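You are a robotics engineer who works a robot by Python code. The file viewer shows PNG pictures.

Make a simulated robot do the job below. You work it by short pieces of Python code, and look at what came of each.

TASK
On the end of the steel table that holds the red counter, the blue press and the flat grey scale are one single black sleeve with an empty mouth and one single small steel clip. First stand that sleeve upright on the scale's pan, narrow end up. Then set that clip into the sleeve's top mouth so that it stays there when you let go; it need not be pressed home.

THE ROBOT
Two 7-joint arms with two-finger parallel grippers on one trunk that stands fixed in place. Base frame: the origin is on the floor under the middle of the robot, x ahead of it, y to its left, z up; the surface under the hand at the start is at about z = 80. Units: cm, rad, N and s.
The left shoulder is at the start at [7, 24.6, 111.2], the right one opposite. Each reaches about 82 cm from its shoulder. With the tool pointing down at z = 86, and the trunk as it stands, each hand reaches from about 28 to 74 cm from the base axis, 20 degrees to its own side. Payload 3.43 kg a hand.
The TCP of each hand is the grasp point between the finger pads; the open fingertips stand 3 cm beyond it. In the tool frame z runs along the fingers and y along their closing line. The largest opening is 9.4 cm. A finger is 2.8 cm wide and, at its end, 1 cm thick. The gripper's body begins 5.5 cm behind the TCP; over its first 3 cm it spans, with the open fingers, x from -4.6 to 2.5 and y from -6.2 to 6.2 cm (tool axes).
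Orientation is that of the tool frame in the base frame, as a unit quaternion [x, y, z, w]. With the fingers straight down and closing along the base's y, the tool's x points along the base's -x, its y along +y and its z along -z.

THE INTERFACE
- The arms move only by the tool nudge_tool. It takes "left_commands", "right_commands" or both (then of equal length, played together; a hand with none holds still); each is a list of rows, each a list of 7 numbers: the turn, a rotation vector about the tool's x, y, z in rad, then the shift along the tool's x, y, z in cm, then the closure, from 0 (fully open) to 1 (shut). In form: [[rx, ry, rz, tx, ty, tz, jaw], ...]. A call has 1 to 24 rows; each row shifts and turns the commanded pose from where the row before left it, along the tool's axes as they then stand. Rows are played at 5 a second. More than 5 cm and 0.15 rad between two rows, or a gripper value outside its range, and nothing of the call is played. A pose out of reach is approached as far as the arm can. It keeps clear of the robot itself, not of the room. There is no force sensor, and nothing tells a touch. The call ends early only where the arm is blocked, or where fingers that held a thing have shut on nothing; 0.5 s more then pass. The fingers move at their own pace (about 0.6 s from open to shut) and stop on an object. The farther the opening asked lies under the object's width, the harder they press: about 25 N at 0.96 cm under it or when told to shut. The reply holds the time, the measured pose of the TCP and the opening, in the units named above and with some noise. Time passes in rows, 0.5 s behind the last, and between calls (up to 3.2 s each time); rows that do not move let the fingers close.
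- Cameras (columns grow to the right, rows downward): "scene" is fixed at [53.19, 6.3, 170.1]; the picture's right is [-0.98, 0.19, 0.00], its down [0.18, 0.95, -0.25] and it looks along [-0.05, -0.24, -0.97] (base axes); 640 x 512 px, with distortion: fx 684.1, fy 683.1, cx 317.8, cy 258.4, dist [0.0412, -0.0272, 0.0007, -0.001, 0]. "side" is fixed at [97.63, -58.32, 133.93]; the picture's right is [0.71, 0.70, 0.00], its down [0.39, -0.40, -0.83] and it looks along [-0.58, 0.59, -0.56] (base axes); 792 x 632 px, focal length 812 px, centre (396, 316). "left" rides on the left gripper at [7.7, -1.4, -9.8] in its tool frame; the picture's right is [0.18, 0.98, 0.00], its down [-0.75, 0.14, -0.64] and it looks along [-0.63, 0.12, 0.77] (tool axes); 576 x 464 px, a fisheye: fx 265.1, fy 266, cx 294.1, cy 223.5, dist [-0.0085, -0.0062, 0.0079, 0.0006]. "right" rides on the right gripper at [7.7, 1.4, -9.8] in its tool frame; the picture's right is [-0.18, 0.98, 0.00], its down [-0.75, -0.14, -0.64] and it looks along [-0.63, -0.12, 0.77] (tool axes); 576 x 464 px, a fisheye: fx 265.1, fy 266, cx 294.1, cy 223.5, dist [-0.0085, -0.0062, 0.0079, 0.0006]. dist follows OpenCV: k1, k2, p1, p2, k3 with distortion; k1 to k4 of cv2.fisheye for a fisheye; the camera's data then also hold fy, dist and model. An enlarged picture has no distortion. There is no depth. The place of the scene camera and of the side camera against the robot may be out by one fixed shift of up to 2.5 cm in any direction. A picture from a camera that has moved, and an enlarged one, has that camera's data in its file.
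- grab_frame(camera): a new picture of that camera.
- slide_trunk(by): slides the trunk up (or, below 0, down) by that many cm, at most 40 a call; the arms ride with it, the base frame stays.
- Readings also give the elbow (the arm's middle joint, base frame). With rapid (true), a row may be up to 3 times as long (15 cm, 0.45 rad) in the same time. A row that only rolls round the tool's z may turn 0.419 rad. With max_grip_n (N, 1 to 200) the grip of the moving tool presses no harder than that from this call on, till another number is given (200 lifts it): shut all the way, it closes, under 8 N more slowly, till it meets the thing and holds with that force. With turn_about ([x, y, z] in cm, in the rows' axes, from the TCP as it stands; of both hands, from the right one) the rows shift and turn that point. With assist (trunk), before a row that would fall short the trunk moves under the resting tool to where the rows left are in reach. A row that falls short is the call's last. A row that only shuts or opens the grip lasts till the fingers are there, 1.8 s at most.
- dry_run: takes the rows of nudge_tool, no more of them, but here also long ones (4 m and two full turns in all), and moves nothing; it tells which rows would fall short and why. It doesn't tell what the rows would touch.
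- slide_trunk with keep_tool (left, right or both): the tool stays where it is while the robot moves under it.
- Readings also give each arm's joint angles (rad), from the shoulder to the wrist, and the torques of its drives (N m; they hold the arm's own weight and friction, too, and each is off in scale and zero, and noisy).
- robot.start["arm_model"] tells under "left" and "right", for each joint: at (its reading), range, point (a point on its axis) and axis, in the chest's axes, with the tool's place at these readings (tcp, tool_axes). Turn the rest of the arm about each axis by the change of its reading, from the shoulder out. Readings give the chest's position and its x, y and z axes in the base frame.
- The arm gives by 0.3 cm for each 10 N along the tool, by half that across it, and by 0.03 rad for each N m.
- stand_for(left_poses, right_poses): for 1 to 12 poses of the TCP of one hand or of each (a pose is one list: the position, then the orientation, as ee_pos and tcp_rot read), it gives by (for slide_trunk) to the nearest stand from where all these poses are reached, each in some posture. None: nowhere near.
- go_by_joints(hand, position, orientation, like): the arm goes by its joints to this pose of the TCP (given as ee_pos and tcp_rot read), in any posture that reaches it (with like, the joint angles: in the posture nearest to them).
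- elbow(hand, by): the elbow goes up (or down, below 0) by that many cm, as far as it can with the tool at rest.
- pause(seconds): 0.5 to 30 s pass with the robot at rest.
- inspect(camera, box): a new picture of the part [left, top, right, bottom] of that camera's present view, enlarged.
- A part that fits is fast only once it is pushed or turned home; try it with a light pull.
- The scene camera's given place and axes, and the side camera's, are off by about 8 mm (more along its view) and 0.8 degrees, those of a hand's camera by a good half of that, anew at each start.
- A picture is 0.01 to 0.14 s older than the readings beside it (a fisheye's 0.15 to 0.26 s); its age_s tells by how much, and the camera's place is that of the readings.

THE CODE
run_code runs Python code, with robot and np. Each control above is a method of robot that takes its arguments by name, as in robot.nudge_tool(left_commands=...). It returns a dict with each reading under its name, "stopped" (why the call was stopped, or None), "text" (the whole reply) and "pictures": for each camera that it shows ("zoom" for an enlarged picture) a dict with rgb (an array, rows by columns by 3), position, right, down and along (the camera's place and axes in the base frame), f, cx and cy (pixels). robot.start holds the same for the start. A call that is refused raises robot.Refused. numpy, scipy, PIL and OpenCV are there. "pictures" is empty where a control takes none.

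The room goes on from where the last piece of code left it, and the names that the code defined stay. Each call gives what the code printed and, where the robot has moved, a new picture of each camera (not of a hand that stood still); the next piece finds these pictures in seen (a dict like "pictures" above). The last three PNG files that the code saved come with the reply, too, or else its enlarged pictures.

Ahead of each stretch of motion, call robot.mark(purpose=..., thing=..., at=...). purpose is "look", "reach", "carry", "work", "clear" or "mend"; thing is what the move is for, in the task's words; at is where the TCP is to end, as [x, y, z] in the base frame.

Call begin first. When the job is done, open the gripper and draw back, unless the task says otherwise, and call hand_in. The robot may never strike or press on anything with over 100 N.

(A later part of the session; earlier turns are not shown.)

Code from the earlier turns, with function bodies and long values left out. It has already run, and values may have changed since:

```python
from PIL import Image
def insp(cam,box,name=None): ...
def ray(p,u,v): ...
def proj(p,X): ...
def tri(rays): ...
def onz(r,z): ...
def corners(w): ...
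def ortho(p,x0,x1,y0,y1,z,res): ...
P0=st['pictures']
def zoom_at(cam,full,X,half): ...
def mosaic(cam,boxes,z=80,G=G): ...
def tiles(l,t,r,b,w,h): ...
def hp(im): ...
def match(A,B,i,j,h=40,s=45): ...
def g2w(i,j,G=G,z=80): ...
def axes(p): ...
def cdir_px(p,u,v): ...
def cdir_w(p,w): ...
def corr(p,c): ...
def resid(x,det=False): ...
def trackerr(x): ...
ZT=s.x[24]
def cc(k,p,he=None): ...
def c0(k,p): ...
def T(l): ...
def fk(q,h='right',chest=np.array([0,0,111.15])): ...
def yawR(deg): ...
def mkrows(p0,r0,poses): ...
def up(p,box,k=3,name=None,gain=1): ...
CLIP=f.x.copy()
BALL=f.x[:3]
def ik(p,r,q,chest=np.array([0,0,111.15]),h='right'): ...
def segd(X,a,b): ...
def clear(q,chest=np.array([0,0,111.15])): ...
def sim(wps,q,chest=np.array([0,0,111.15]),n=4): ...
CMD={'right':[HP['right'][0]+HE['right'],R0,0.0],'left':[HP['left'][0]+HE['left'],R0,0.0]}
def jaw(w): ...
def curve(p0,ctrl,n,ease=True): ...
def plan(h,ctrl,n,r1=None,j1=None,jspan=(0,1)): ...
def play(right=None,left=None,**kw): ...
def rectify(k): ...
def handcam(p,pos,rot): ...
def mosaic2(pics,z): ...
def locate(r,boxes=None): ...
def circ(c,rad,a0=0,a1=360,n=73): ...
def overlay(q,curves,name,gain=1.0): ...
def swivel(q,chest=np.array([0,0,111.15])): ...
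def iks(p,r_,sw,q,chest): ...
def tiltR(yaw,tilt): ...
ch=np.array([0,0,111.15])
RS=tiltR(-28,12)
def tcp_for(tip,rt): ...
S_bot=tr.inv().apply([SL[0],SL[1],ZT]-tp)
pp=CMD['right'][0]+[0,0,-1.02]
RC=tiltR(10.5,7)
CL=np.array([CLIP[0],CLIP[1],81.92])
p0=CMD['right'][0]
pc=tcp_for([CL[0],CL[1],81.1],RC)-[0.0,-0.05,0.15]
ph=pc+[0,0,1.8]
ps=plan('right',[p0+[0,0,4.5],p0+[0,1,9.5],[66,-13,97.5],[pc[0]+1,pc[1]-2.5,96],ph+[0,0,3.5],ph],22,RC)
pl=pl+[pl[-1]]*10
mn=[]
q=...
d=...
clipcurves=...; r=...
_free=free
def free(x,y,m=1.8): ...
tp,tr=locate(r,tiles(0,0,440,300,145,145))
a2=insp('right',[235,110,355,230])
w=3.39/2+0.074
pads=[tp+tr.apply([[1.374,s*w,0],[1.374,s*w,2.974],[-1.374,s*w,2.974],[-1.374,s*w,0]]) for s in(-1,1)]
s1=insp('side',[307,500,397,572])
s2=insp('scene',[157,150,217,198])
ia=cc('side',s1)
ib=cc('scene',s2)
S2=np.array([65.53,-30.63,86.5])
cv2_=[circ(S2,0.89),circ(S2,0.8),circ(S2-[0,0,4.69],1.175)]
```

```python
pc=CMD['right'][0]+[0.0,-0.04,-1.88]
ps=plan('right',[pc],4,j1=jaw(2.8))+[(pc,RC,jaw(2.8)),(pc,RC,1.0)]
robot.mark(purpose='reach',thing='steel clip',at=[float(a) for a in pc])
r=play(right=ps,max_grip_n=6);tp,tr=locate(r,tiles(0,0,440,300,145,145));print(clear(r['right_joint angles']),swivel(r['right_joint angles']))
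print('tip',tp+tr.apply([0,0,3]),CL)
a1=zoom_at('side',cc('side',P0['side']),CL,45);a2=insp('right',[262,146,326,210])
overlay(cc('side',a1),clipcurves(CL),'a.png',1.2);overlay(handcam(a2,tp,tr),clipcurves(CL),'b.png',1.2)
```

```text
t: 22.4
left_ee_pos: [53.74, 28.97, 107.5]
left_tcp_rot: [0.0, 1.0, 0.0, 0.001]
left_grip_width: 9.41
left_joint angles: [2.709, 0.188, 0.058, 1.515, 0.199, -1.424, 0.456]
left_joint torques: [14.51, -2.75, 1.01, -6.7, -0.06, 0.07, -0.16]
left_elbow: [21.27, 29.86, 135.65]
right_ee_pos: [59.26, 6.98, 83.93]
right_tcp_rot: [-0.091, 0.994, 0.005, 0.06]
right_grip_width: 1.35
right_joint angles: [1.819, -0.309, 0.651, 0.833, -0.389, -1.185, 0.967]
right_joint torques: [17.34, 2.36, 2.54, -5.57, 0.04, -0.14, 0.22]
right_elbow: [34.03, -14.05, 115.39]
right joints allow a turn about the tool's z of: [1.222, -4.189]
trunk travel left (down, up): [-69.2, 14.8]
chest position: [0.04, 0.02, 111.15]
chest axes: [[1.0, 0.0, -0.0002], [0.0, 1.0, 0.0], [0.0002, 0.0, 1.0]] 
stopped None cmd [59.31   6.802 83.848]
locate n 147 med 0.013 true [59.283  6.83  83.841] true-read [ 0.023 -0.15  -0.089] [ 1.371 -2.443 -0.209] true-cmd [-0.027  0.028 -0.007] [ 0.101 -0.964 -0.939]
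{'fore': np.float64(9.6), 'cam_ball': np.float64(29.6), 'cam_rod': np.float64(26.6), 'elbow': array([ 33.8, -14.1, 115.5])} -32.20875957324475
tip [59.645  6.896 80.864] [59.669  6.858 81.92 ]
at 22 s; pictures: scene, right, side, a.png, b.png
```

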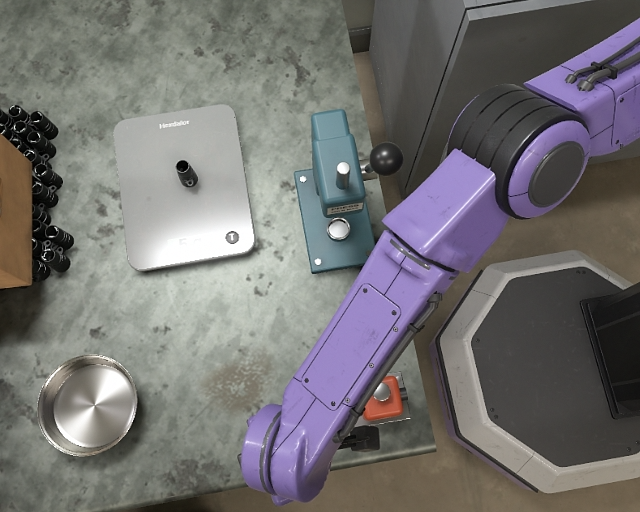

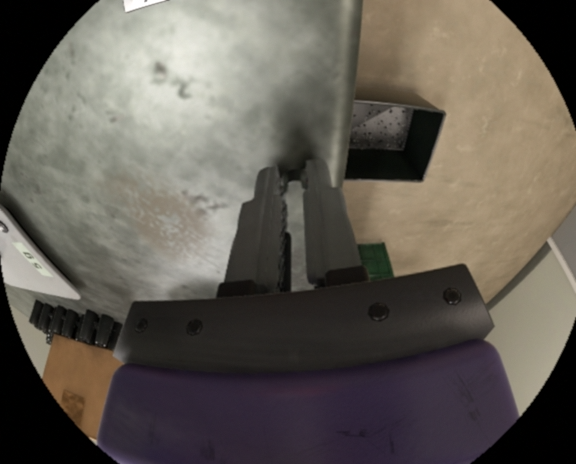

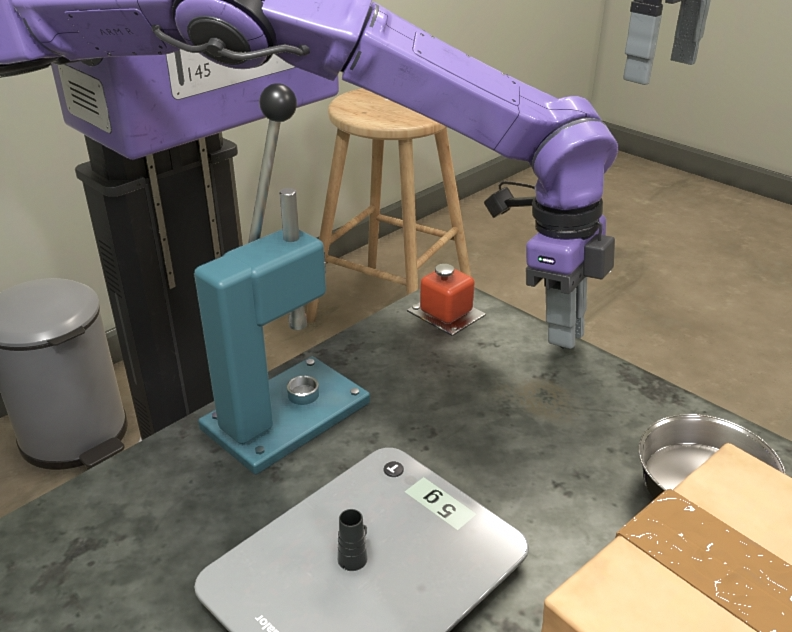

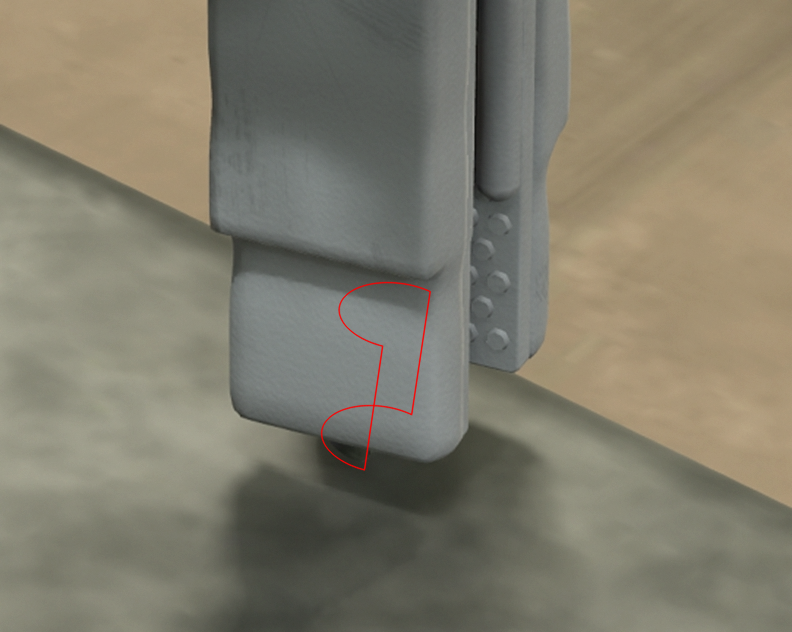

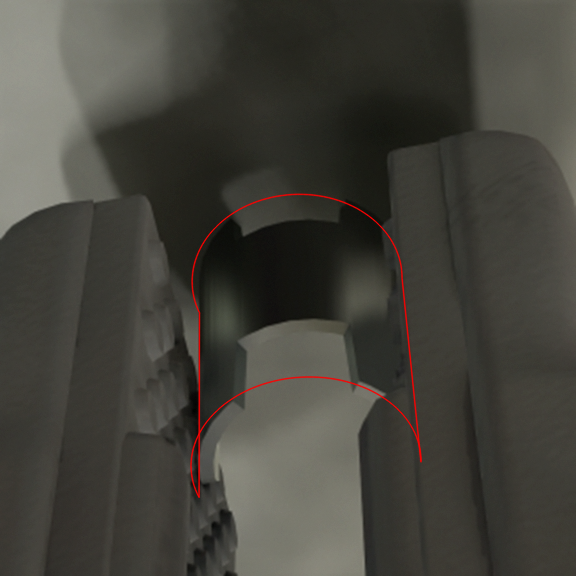

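```python
tp_g,tr_g=tp,tr
C_bot=tr.inv().apply(np.array([CL[0],CL[1]+0.03,ZT])-tp);print(C_bot)
RI=tiltR(-35,7)
pi_=S2-RI.apply(C_bot)-[0.0,0.07,0.03]   # clip's foot level with the rim
ph=pi_+[0,0,0.7];p0=CMD['right'][0]
ps=plan('right',[p0+[0,0,6],p0+[0.5,-2,14],[66,-15,99.5],[ph[0]+0.5,ph[1]+1.5,98],ph+[0,0,3],ph],22,RI)+[(ph,RI,1.0)]
q=np.array(r['right_joint angles']);mn=[]
for p,r_,j in ps: q=iks(p,r_,-32,q,ch);c=clear(q);mn.append([c['fore'],c['cam_ball'],c['cam_rod'],np.linalg.norm(c['elbow']-BALL)])
print(np.array(mn).T.round(1))
d=robot.dry_run(right_commands=mkrows(CMD['right'][0],CMD['right'][1],ps));print(d['text'])
if 'every row is in reach' in d['text'] and np.min(mn)>8.5:
    robot.mark(purpose='carry',thing='steel clip',at=[float(a) for a in pi_+[0,0,-0.7]])
    r=play(right=ps);tp,tr=locate(r,tiles(0,0,576,300,145,145));print(clear(r['right_joint angles']))
    dR=tr*tr_g.inv();mv=lambda c:dR.apply(c+[0,0.03,0]-tp_g)+tp
    print('clip foot',tp+tr.apply(C_bot),S2)
    a1=insp('side',[315,475,385,531]);a2=insp('right',[262,140,326,204])
    cs=[mv(c) for c in clipcurves(CL)]+cv2_[:2]
    overlay(cc('side',a1),cs,'a.png',1.3);overlay(handcam(a2,tp,tr),cs,'b.png',1.3)
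    Image.fromarray(np.hstack([a1['rgb'][:576],a2['rgb']])).save('c.png')
```

```text
[ 0.082 -0.012  3.841]
[[ 9.7  9.9 10.4 11.  11.8 12.7 13.3 13.5 13.5 13.4 13.5 13.8 14.4 15.2
  16.1 16.9 17.6 17.7 17.5 17.2 16.9 16.9 16.9]
 [29.4 29.1 28.6 27.9 27.  25.9 24.3 22.3 20.1 18.1 16.4 15.  14.2 13.8
  13.9 14.4 15.1 16.  16.7 17.3 17.7 17.9 17.9]
 [26.5 26.7 26.8 26.9 26.9 26.4 25.3 23.5 21.3 19.1 17.  15.1 13.6 12.4
  11.7 11.4 11.3 11.4 11.5 11.6 11.6 11.6 11.6]
 [12.1 12.4 12.8 13.4 14.3 15.3 16.4 17.3 18.2 19.  19.7 20.4 21.1 22.
  22.9 23.6 24.  24.1 23.9 23.5 23.2 23.1 23.1]]
every row is in reach
t: 27.2
left_ee_pos: [53.73, 28.98, 107.5]
left_tcp_rot: [0.0, 1.0, 0.0, 0.001]
left_grip_width: 9.41
left_joint angles: [2.709, 0.188, 0.058, 1.515, 0.199, -1.426, 0.456]
left_joint torques: [14.22, -2.5, 1.23, -6.56, -0.05, 0.08, -0.15]
left_elbow: [21.5, 29.98, 135.65]
right_ee_pos: [65.3, -30.38, 91.01]
right_tcp_rot: [0.3, 0.952, -0.019, 0.059]
right_grip_width: 1.35
right_joint angles: [2.089, 0.332, 0.38, 1.089, -0.326, -1.204, 1.171]
right_joint torques: [18.21, -1.41, 3.03, -5.94, -0.02, -0.16, 0.14]
right_elbow: [32.64, -33.08, 122.56]
right joints allow a turn about the tool's z of: [2.269, -4.538]
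trunk travel left (down, up): [-69.2, 14.8]
chest position: [0.1, 0.04, 111.04]
chest axes: [[1.0, 0.0, -0.0001], [0.0, 1.0, 0.0], [0.0001, 0.0, 1.0]] 
stopped None cmd [ 65.22  -30.468  90.992]
locate n 77 med 0.0079 true [ 65.204 -30.318  91.08 ] true-read [-0.096  0.062  0.07 ] [-1.184 -3.377  0.484] true-cmd [-0.016  0.15   0.088] [-2.888 -4.459  0.748]
{'fore': np.float64(16.6), 'cam_ball': np.float64(17.8), 'cam_rod': np.float64(11.6), 'elbow': array([ 32.4, -33. , 122.5])}
clip foot [ 65.531 -30.56   87.26 ] [ 65.53 -30.63  86.5 ]
at 27 s; pictures: scene, right, side, a.png, b.png, c.png
```

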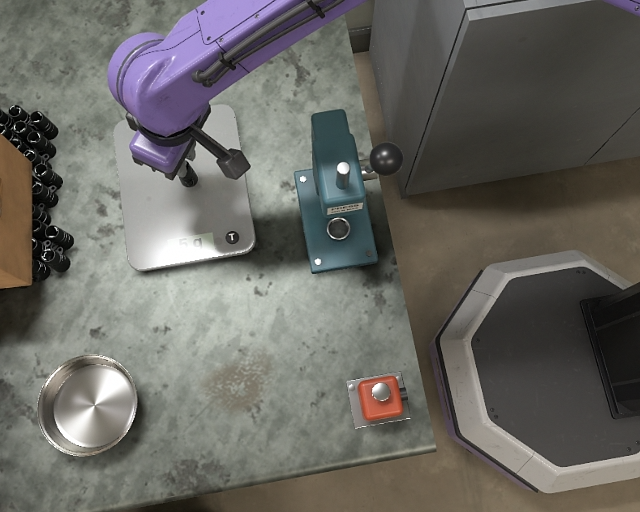

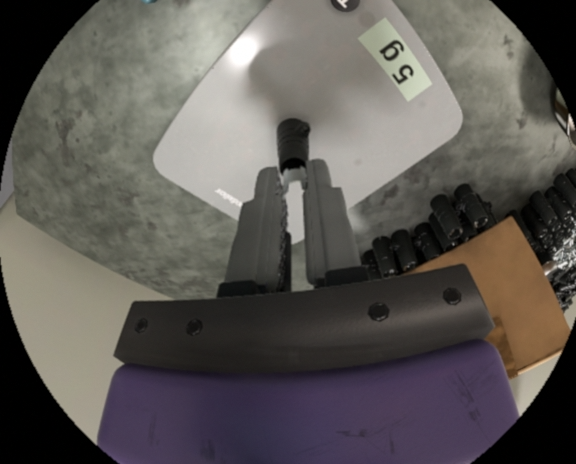

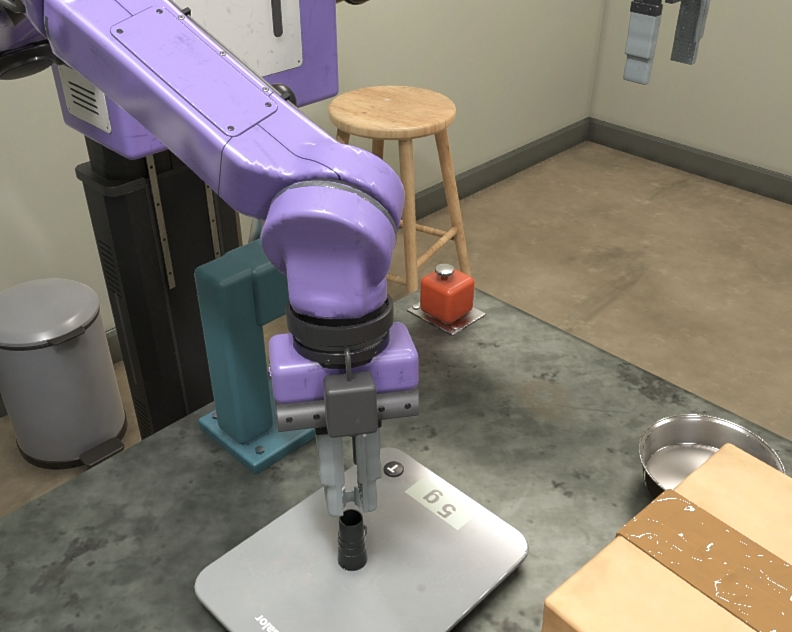

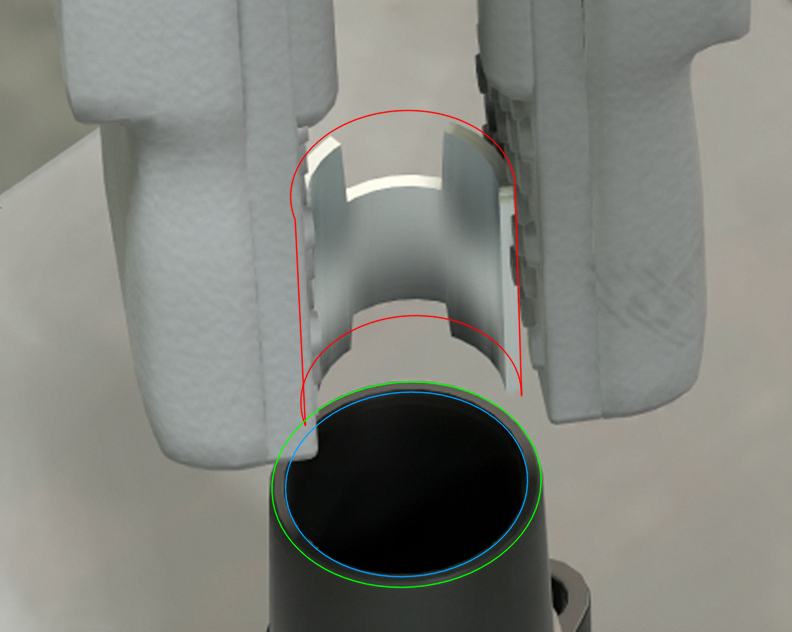

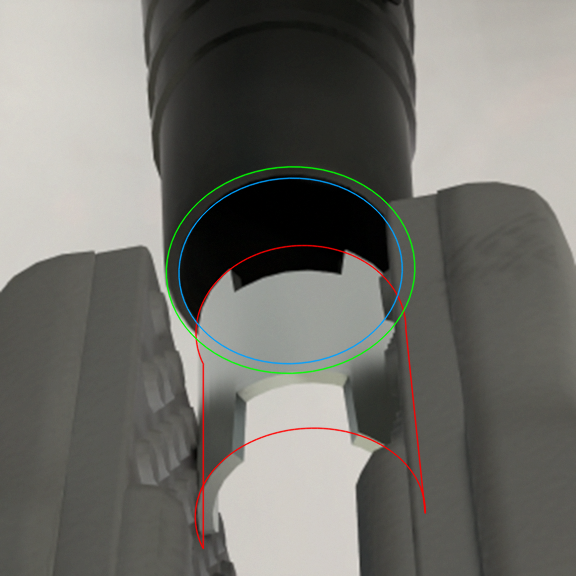

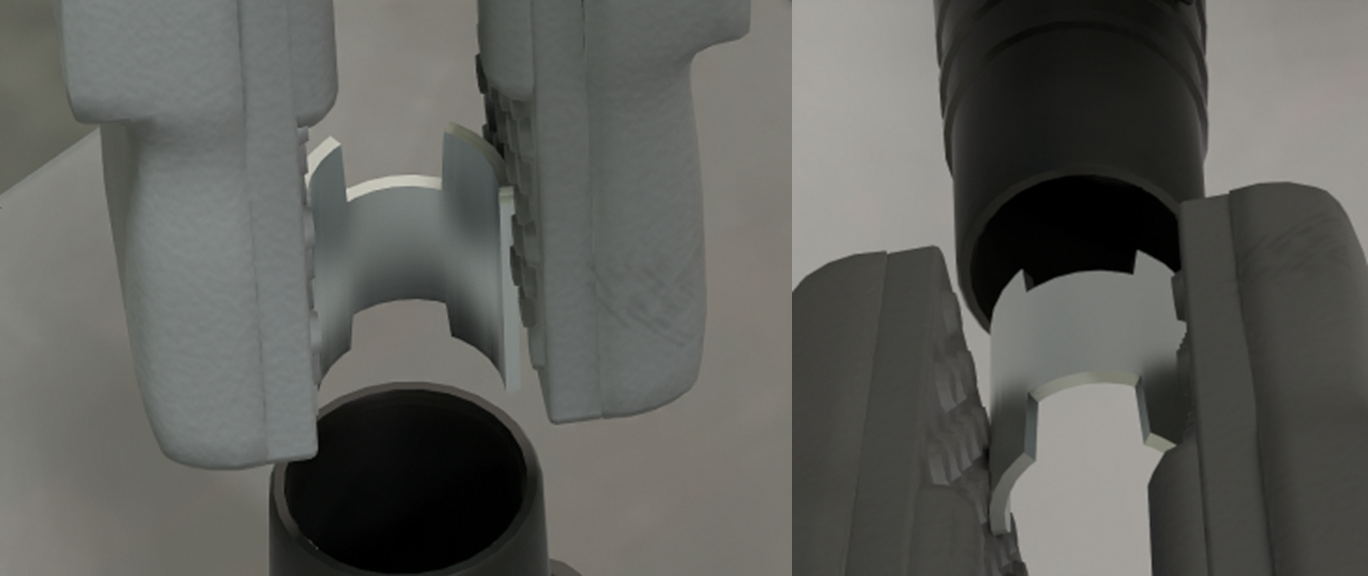

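```python
def check():
    global tp,tr,a1,a2
    tp,tr=locate(r,tiles(0,0,576,300,145,145))
    dR=tr*tr_g.inv();mv=lambda c:dR.apply(c+[0,0.03,0]-tp_g)+tp
    e=tp+tr.apply(C_bot)-S2;print('clip foot - mouth',e,'f,l',e[:2]@[0.819,-0.574],e[:2]@[0.574,0.819])
    a1=insp('side',[315,485,385,541]);a2=insp('right',[262,140,326,204])
    cs=[mv(c) for c in clipcurves(CL)]+cv2_[:2]
    overlay(cc('side',a1),cs,'a.png',1.3);overlay(handcam(a2,tp,tr),cs,'b.png',1.3)
    Image.fromarray(np.hstack([a1['rgb'][:576],a2['rgb']])).save('c.png')
p1=CMD['right'][0]+[0.01,-0.05,-0.55]
robot.mark(purpose='carry',thing='steel clip',at=[float(a) for a in p1+[0,0,-0.9]])
r=play(right=plan('right',[p1],3)+[(p1,RI,1.0)]);check()
```

```text
t: 28.3
left_ee_pos: [53.74, 28.97, 107.5]
left_tcp_rot: [0.0, 1.0, 0.0, 0.001]
left_grip_width: 9.41
left_joint angles: [2.709, 0.188, 0.058, 1.515, 0.199, -1.426, 0.456]
left_joint torques: [14.18, -2.37, 1.18, -6.73, -0.06, 0.06, -0.16]
left_elbow: [21.5, 29.98, 135.65]
right_ee_pos: [65.18, -30.46, 90.4]
right_tcp_rot: [0.298, 0.952, -0.018, 0.059]
right_grip_width: 1.35
right_joint angles: [2.082, 0.333, 0.377, 1.091, -0.332, -1.19, 1.166]
right_joint torques: [18.28, -1.07, 2.7, -6.41, 0.0, -0.16, 0.19]
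right_elbow: [32.56, -33.13, 122.06]
right joints allow a turn about the tool's z of: [2.269, -4.538]
trunk travel left (down, up): [-69.2, 14.8]
chest position: [0.11, 0.04, 111.04]
chest axes: [[1.0, 0.0, -0.0001], [0.0, 1.0, 0.0], [0.0001, 0.0, 1.0]] 
stopped None cmd [ 65.23  -30.518  90.442]
locate n 77 med 0.0063 true [ 65.172 -30.436  90.502] true-read [-0.008  0.024  0.102] [-1.915 -0.508 -2.412] true-cmd [-0.058  0.083  0.06 ] [-1.951 -2.113  1.783]
clip foot - mouth [-0.04  -0.044  0.181] f,l -0.007431551393224013 -0.05899444424733556
at 28 s; pictures: scene, right, side, a.png, b.png, c.png
```

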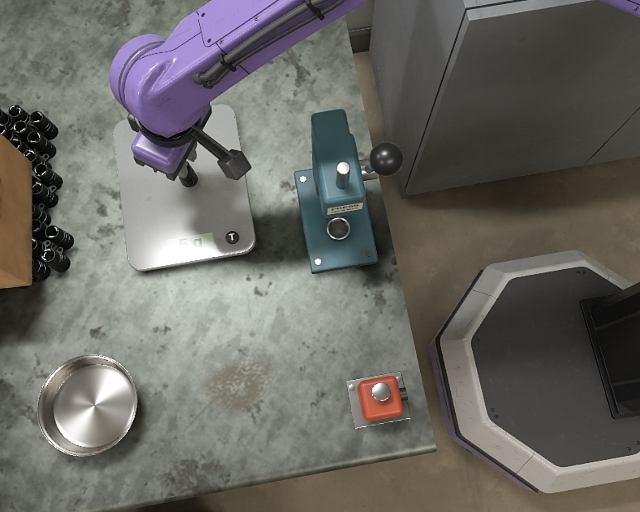

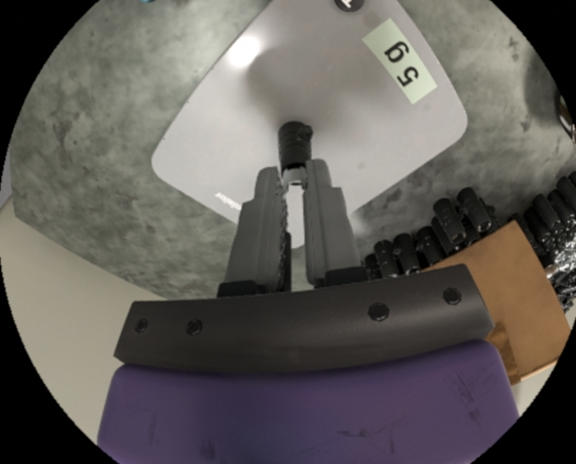

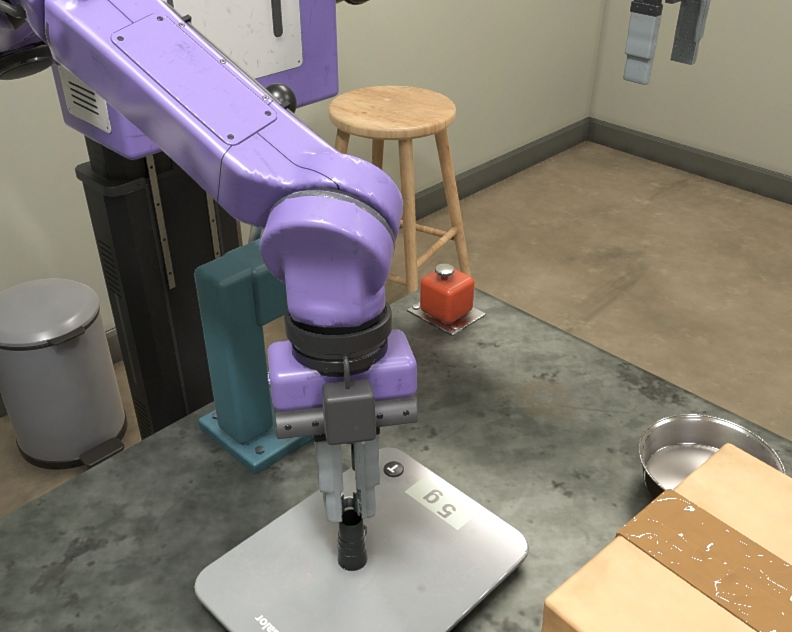

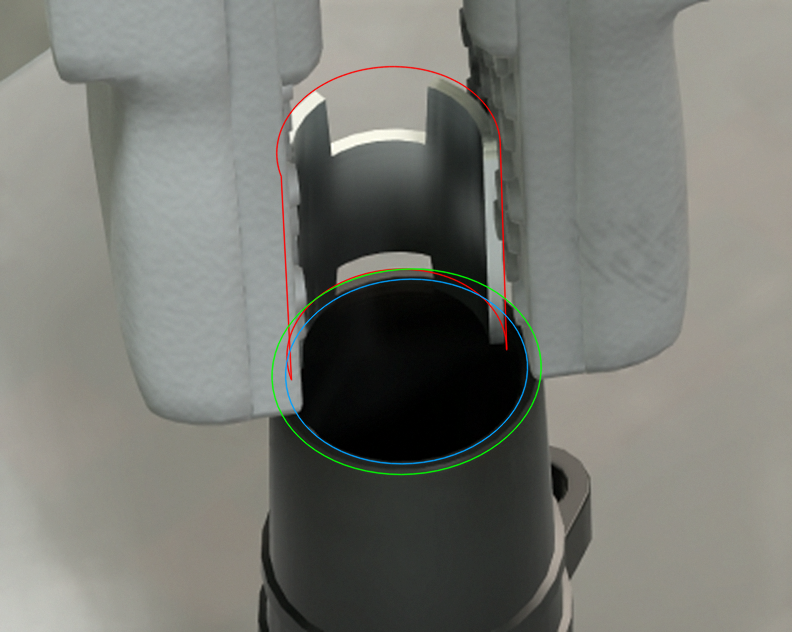

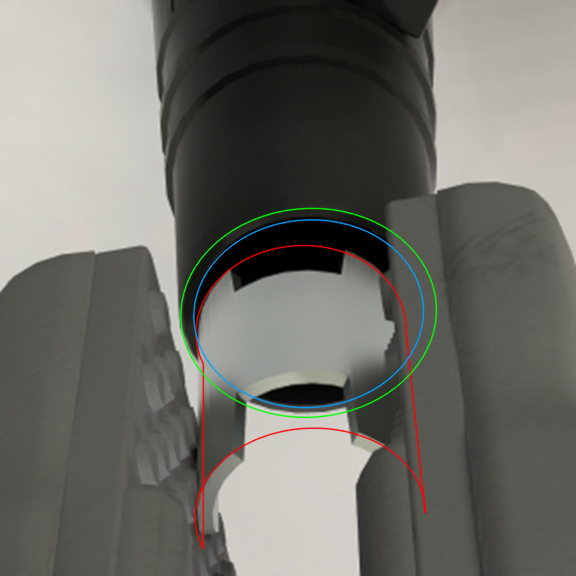

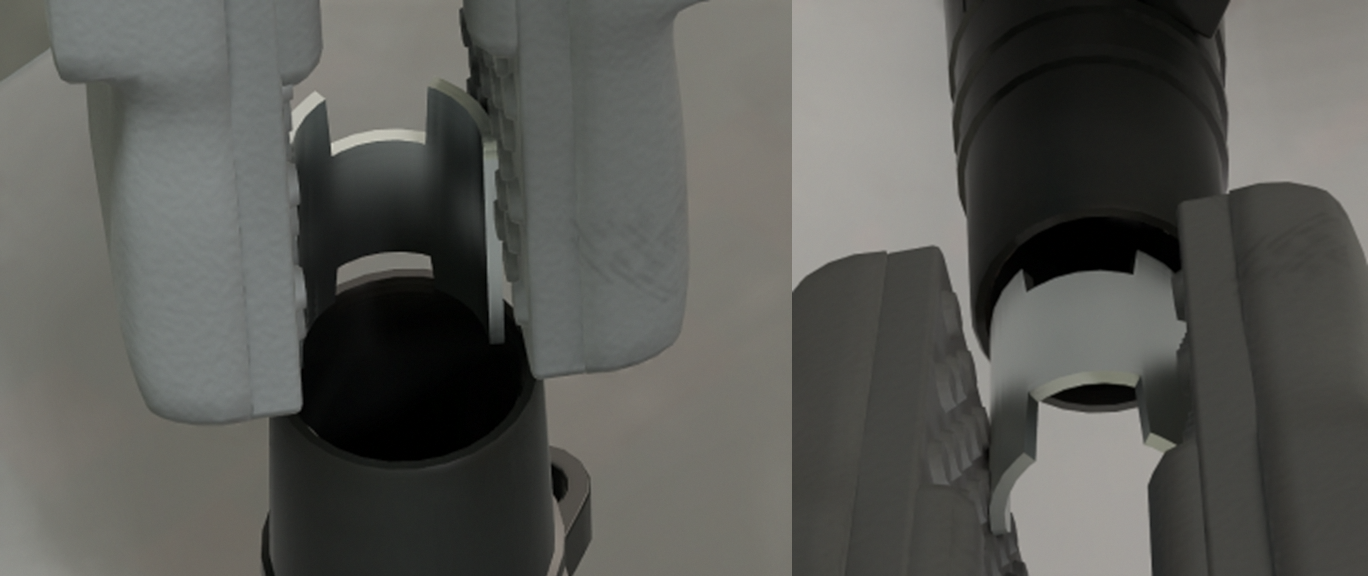

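```python
p0=CMD['right'][0]+[0.06,0.015,0]
robot.mark(purpose='carry',thing='steel clip',at=[float(a) for a in p0+[0,0,-0.9]])
r=play(right=[(p0+[0,0,-dz],RI,1.0) for dz in(0.04,0.14,0.28,0.42,0.42)]);check()
```

```text
t: 29.6
left_ee_pos: [53.74, 28.97, 107.5]
left_tcp_rot: [0.0, 1.0, 0.0, 0.001]
left_grip_width: 9.41
left_joint angles: [2.709, 0.188, 0.058, 1.515, 0.199, -1.426, 0.456]
left_joint torques: [14.06, -2.38, 1.13, -6.77, -0.06, 0.03, -0.16]
left_elbow: [21.5, 29.98, 135.65]
right_ee_pos: [65.23, -30.43, 90.17]
right_tcp_rot: [0.298, 0.952, -0.018, 0.059]
right_grip_width: 1.35
right_joint angles: [2.072, 0.33, 0.377, 1.086, -0.333, -1.185, 1.162]
right_joint torques: [18.09, -1.24, 2.85, -5.98, -0.01, -0.11, 0.15]
right_elbow: [32.84, -32.75, 122.23]
right joints allow a turn about the tool's z of: [2.269, -4.538]
trunk travel left (down, up): [-69.2, 14.8]
chest position: [0.11, 0.04, 111.04]
chest axes: [[1.0, 0.0, -0.0002], [0.0, 1.0, 0.0], [0.0002, 0.0, 1.0]] 
stopped None cmd [ 65.29  -30.503  90.022]
locate n 70 med 0.0049 true [ 65.238 -30.442  90.123] true-read [ 0.008 -0.012 -0.047] [-1.717 -0.352 -2.123] true-cmd [-0.052  0.061  0.101] [-1.753 -1.958  2.072]
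clip foot - mouth [ 0.026 -0.05  -0.198] f,l 0.05005340280835189 -0.025878453457391145
at 30 s; pictures: scene, right, side, a.png, b.png, c.png
```

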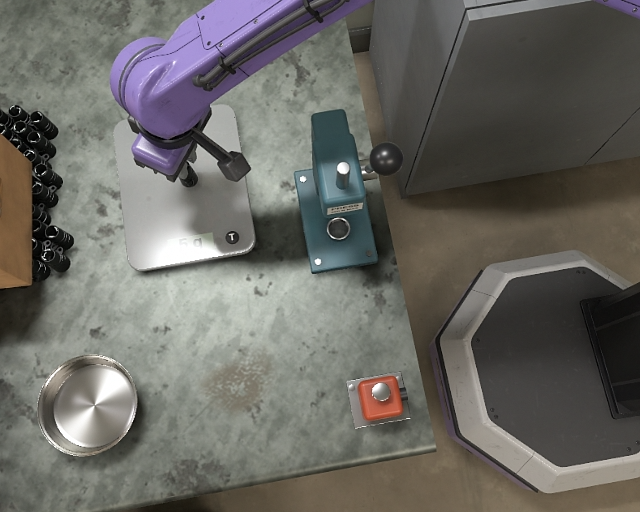

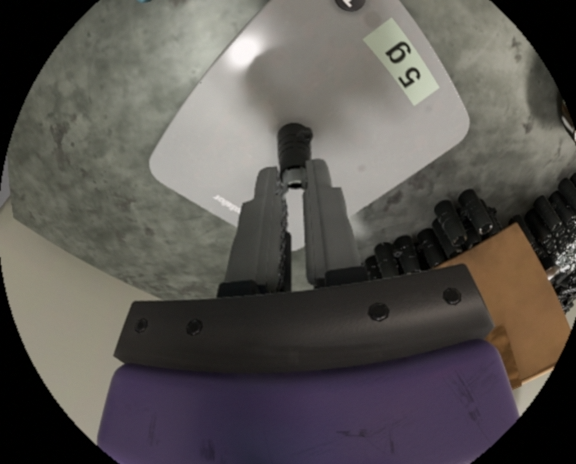

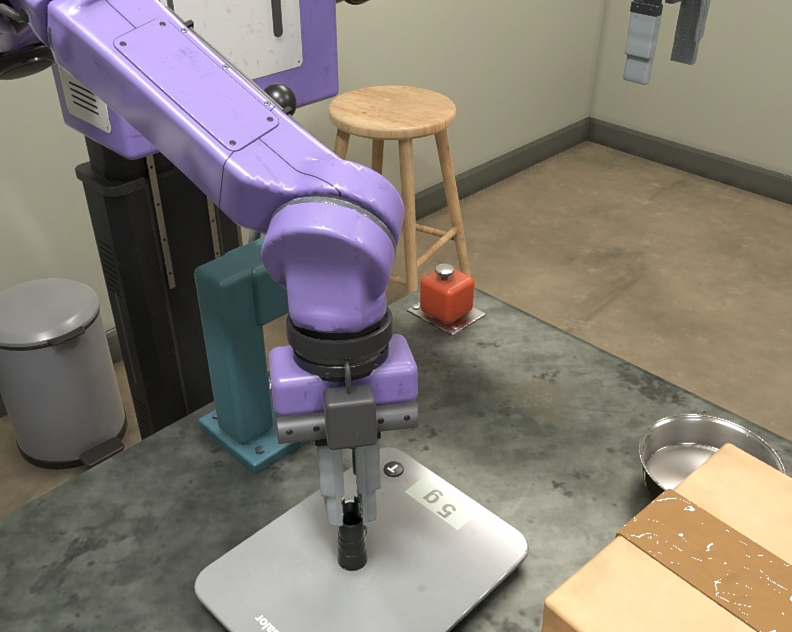

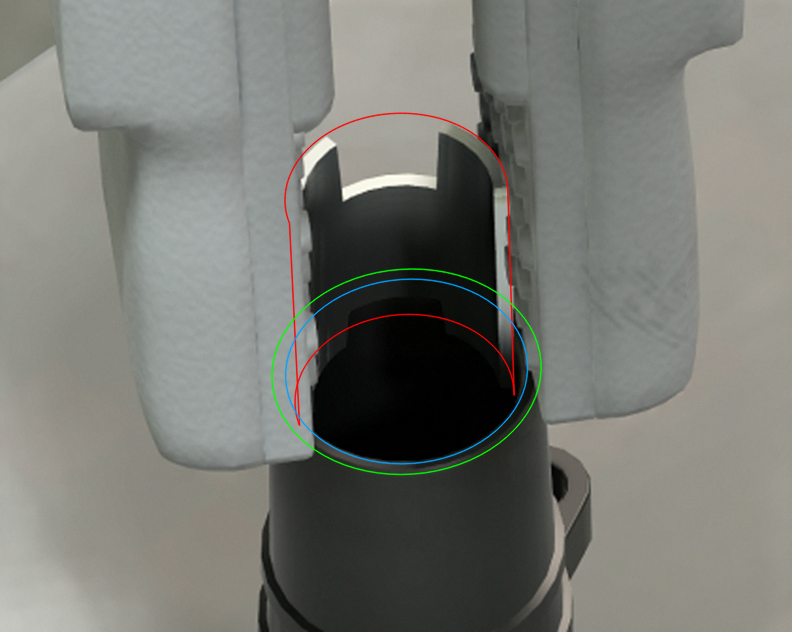

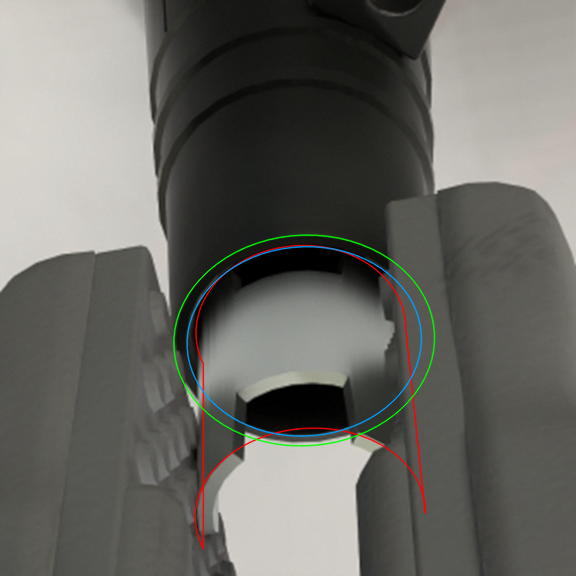

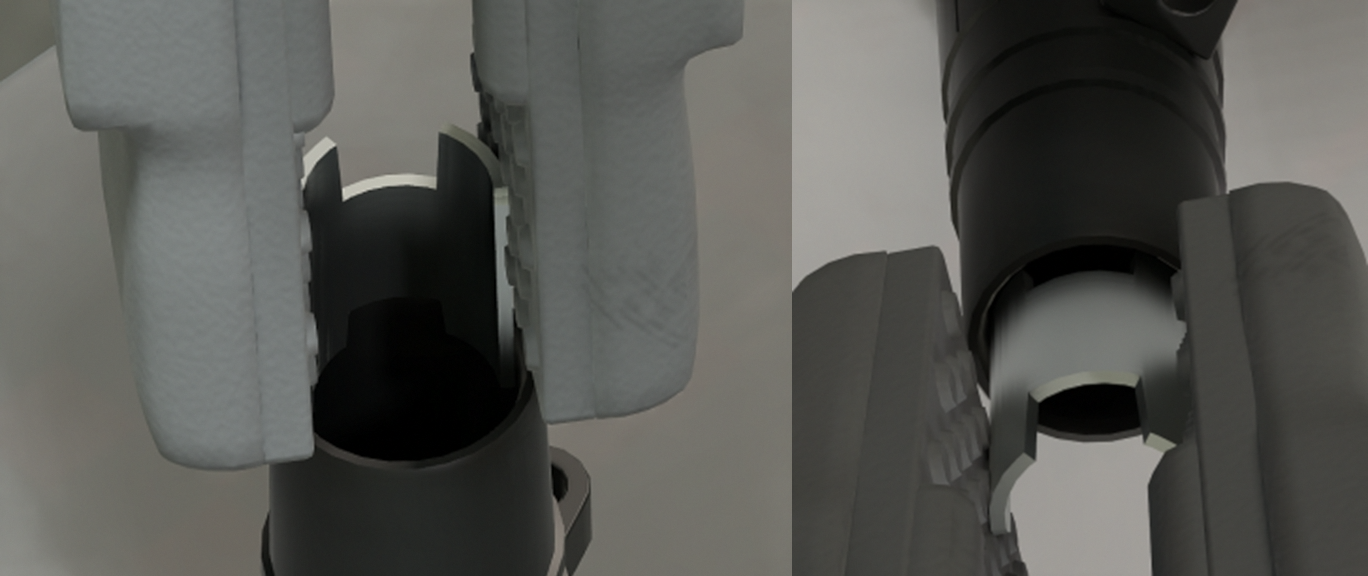

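```python
p1=CMD['right'][0]+[0.005,0.015,-0.47]
robot.mark(purpose='carry',thing='steel clip',at=[float(a) for a in p1])
r=play(right=plan('right',[p1],3));check()
```

```text
t: 30.4
left_ee_pos: [53.73, 28.97, 107.5]
left_tcp_rot: [0.0, 1.0, 0.0, 0.001]
left_grip_width: 9.41
left_joint angles: [2.709, 0.188, 0.058, 1.515, 0.199, -1.426, 0.456]
left_joint torques: [14.35, -2.35, 1.12, -6.62, -0.02, 0.07, -0.14]
left_elbow: [21.5, 29.98, 135.65]
right_ee_pos: [65.36, -30.44, 89.7]
right_tcp_rot: [0.298, 0.952, -0.018, 0.059]
right_grip_width: 1.35
right_joint angles: [2.063, 0.328, 0.377, 1.08, -0.333, -1.178, 1.159]
right_joint torques: [17.61, -1.38, 2.46, -5.5, -0.06, -0.02, 0.16]
right_elbow: [32.88, -33.0, 122.08]
right joints allow a turn about the tool's z of: [2.269, -4.538]
trunk travel left (down, up): [-69.2, 14.8]
chest position: [0.1, 0.04, 111.05]
chest axes: [[1.0, 0.0, -0.0001], [0.0, 1.0, 0.0], [0.0001, 0.0, 1.0]] 
stopped None cmd [ 65.295 -30.488  89.552]
locate n 72 med 0.0062 true [ 65.257 -30.428  89.834] true-read [-0.103  0.012  0.134] [-1.947 -0.498 -2.158] true-cmd [-0.038  0.061  0.281] [-1.983 -2.103  2.037]
clip foot - mouth [ 0.045 -0.036 -0.487] f,l 0.05790427815967151 -0.0038775983382196106
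at 30 s; pictures: scene, right, side, a.png, b.png, c.png
```

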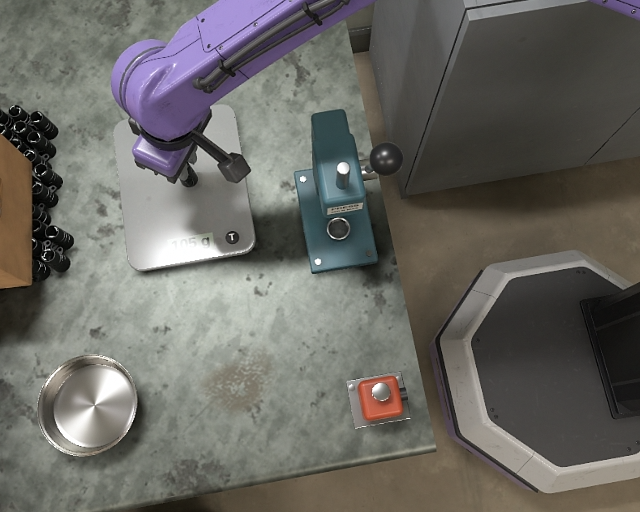

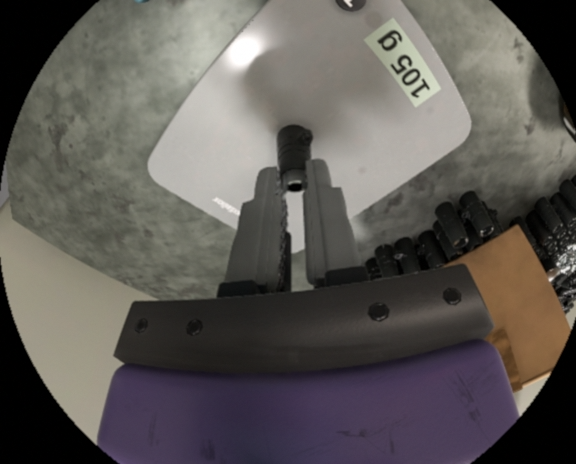

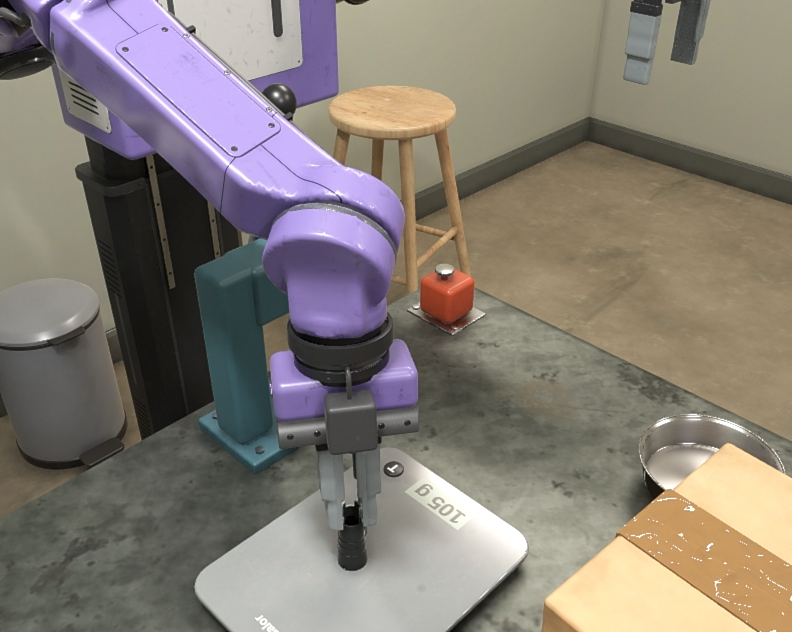

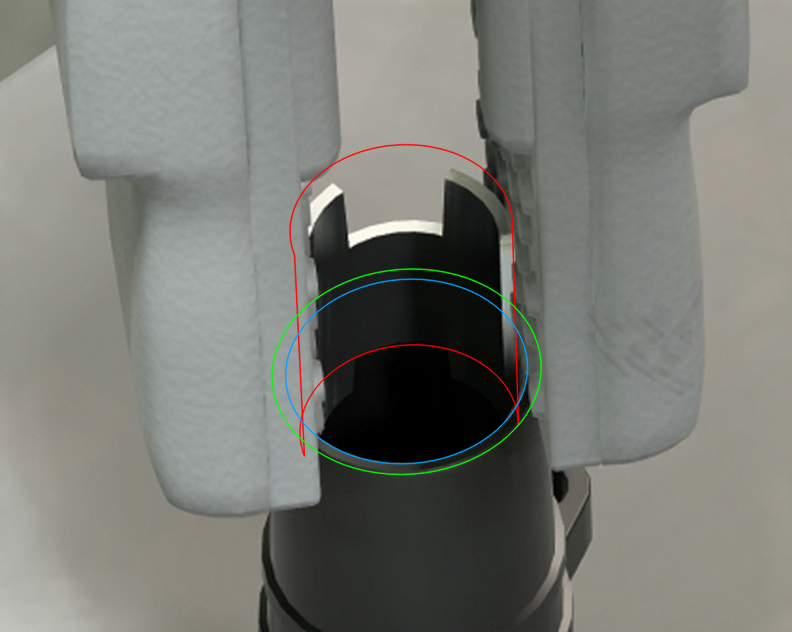

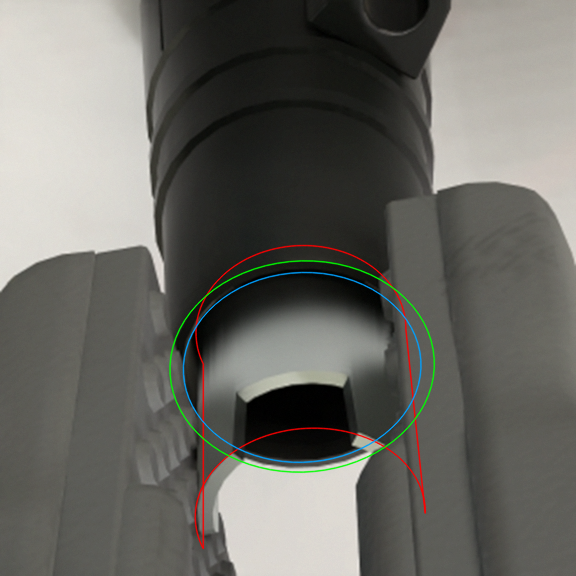

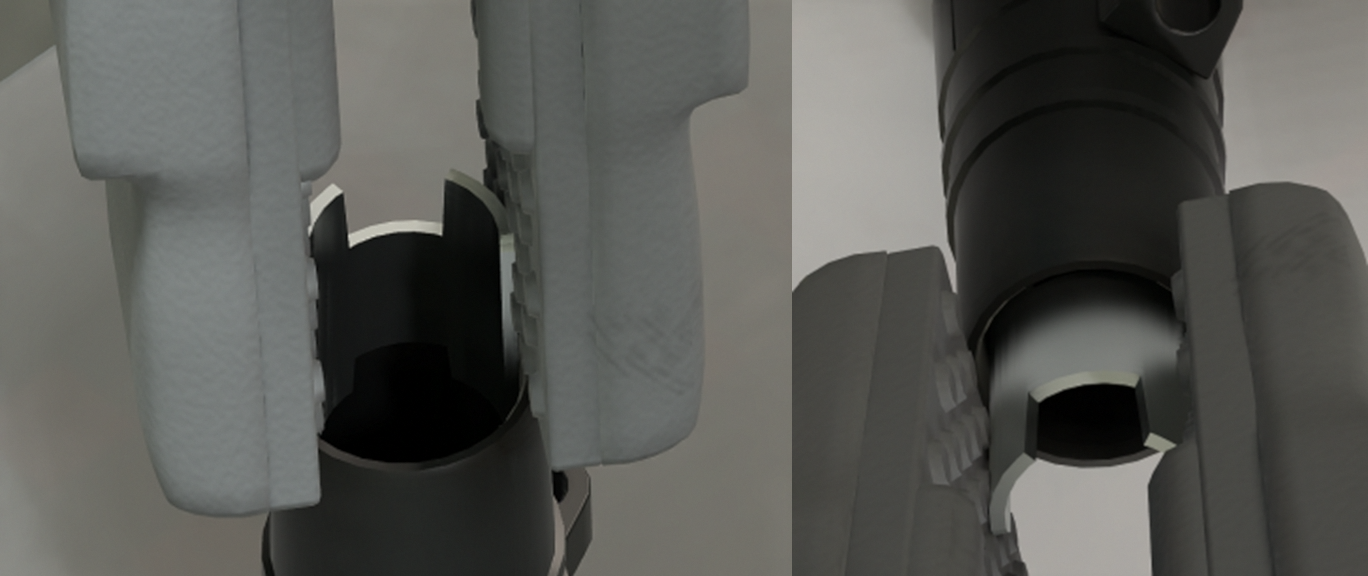

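```python
check()
w=1.35/2
for s_ in(-1,1): print([(tp+tr.apply([x,s_*w,3.0]))[2].round(3) for x in(0.55,0,-0.55)],S2[2])
d1=insp('side',[300,460,480,604],'a.png')
d2=insp('scene',[157,150,217,198],'b.png')
print(proj(cc('left',robot.grab_frame(camera='left')['pictures']['left']),S2))
```

```text
locate n 73 med 0.0059 true [ 65.258 -30.432  89.835] true-read [-0.102  0.008  0.135] [-1.778 -0.343 -2.13 ] true-cmd [-0.037  0.056  0.283] [-1.814 -1.948  2.064]
clip foot - mouth [ 0.046 -0.04  -0.486] f,l 0.06023143465792066 -0.006464358812759575
[np.float64(86.79), np.float64(86.859), np.float64(86.927)] 86.5
[np.float64(86.79), np.float64(86.858), np.float64(86.927)] 86.5
[[  0.578 160.038]]
at 30 s; pictures: c.png, a.png, b.png
```

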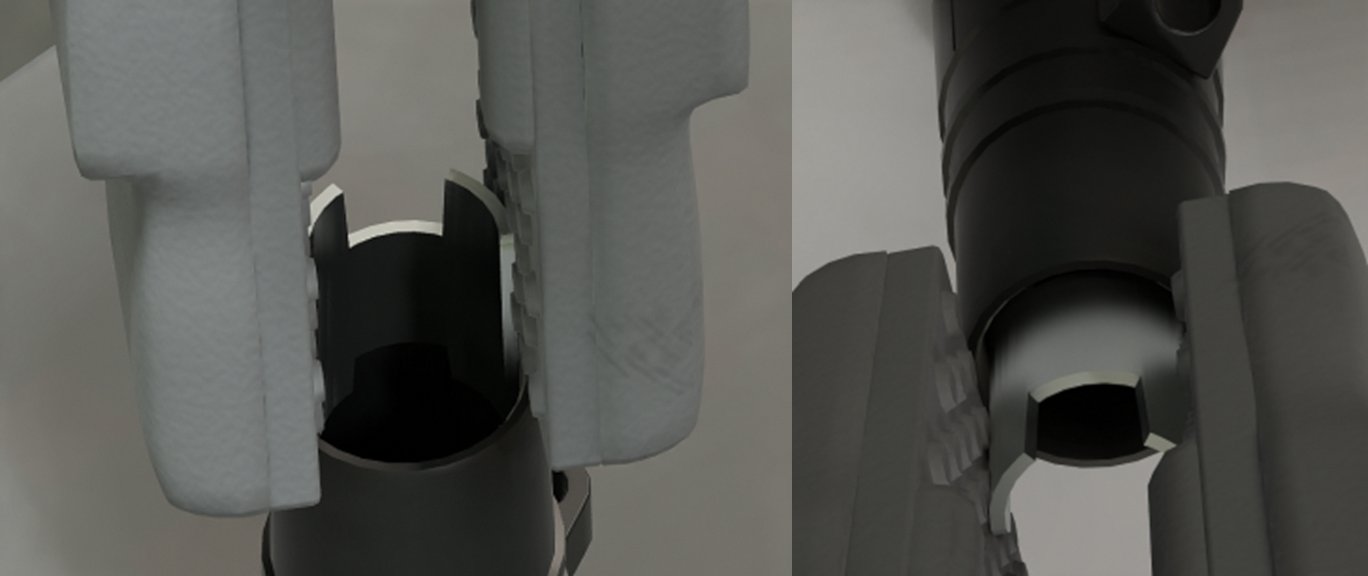

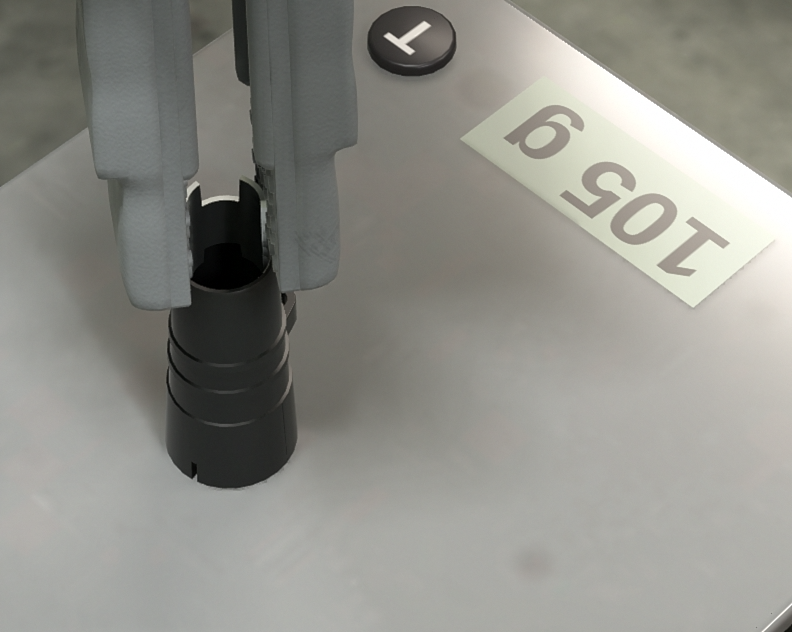

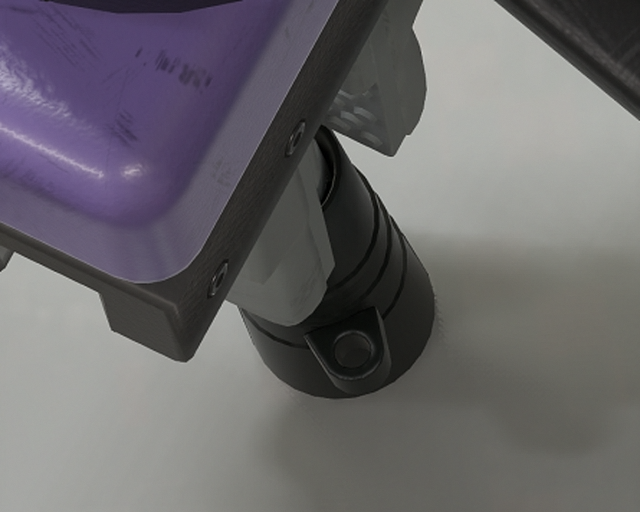

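```python
r=robot.pause(seconds=0.5);print(r['text']);check()
for s_ in(-1,1): print([(tp+tr.apply([x,s_*w,3.0]))[2].round(3) for x in(0.55,0,-0.55)],S2[2])
d1=insp('side',[300,460,480,604],'c.png')
```

```text
t: 30.9
left_ee_pos: [53.71, 28.98, 107.51]
left_tcp_rot: [0.0, 1.0, 0.0, 0.001]
left_grip_width: 9.41
left_joint angles: [2.709, 0.188, 0.058, 1.515, 0.199, -1.426, 0.456]
left_joint torques: [14.15, -2.51, 0.99, -6.47, -0.05, 0.08, -0.14]
left_elbow: [21.5, 29.98, 135.65]
right_ee_pos: [65.35, -30.43, 89.7]
right_tcp_rot: [0.298, 0.952, -0.018, 0.059]
right_grip_width: 1.35
right_joint angles: [2.063, 0.328, 0.375, 1.08, -0.335, -1.176, 1.159]
right_joint torques: [17.18, -1.24, 2.54, -5.19, 0.01, -0.12, 0.2]
right_elbow: [32.88, -33.0, 122.08]
trunk travel left (down, up): [-69.2, 14.8]
chest position: [0.08, 0.05, 111.05]
chest axes: [[1.0, 0.0, 0.0002], [0.0, 1.0, -0.0001], [-0.0002, 0.0001, 1.0]]
locate n 73 med 0.0054 true [ 65.264 -30.428  89.715] true-read [-0.086  0.002  0.015] [-2.364 -1.418 -2.207] true-cmd [-0.032  0.06   0.163] [-2.402 -3.022  1.988]
clip foot - mouth [ 0.055 -0.038 -0.606] f,l 0.06715597549138642 0.0005648320605087312
[np.float64(86.67), np.float64(86.739), np.float64(86.808)] 86.5
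[np.float64(86.669), np.float64(86.738), np.float64(86.807)] 86.5
at 31 s; pictures: scene, side, a.png, b.png, c.png
```

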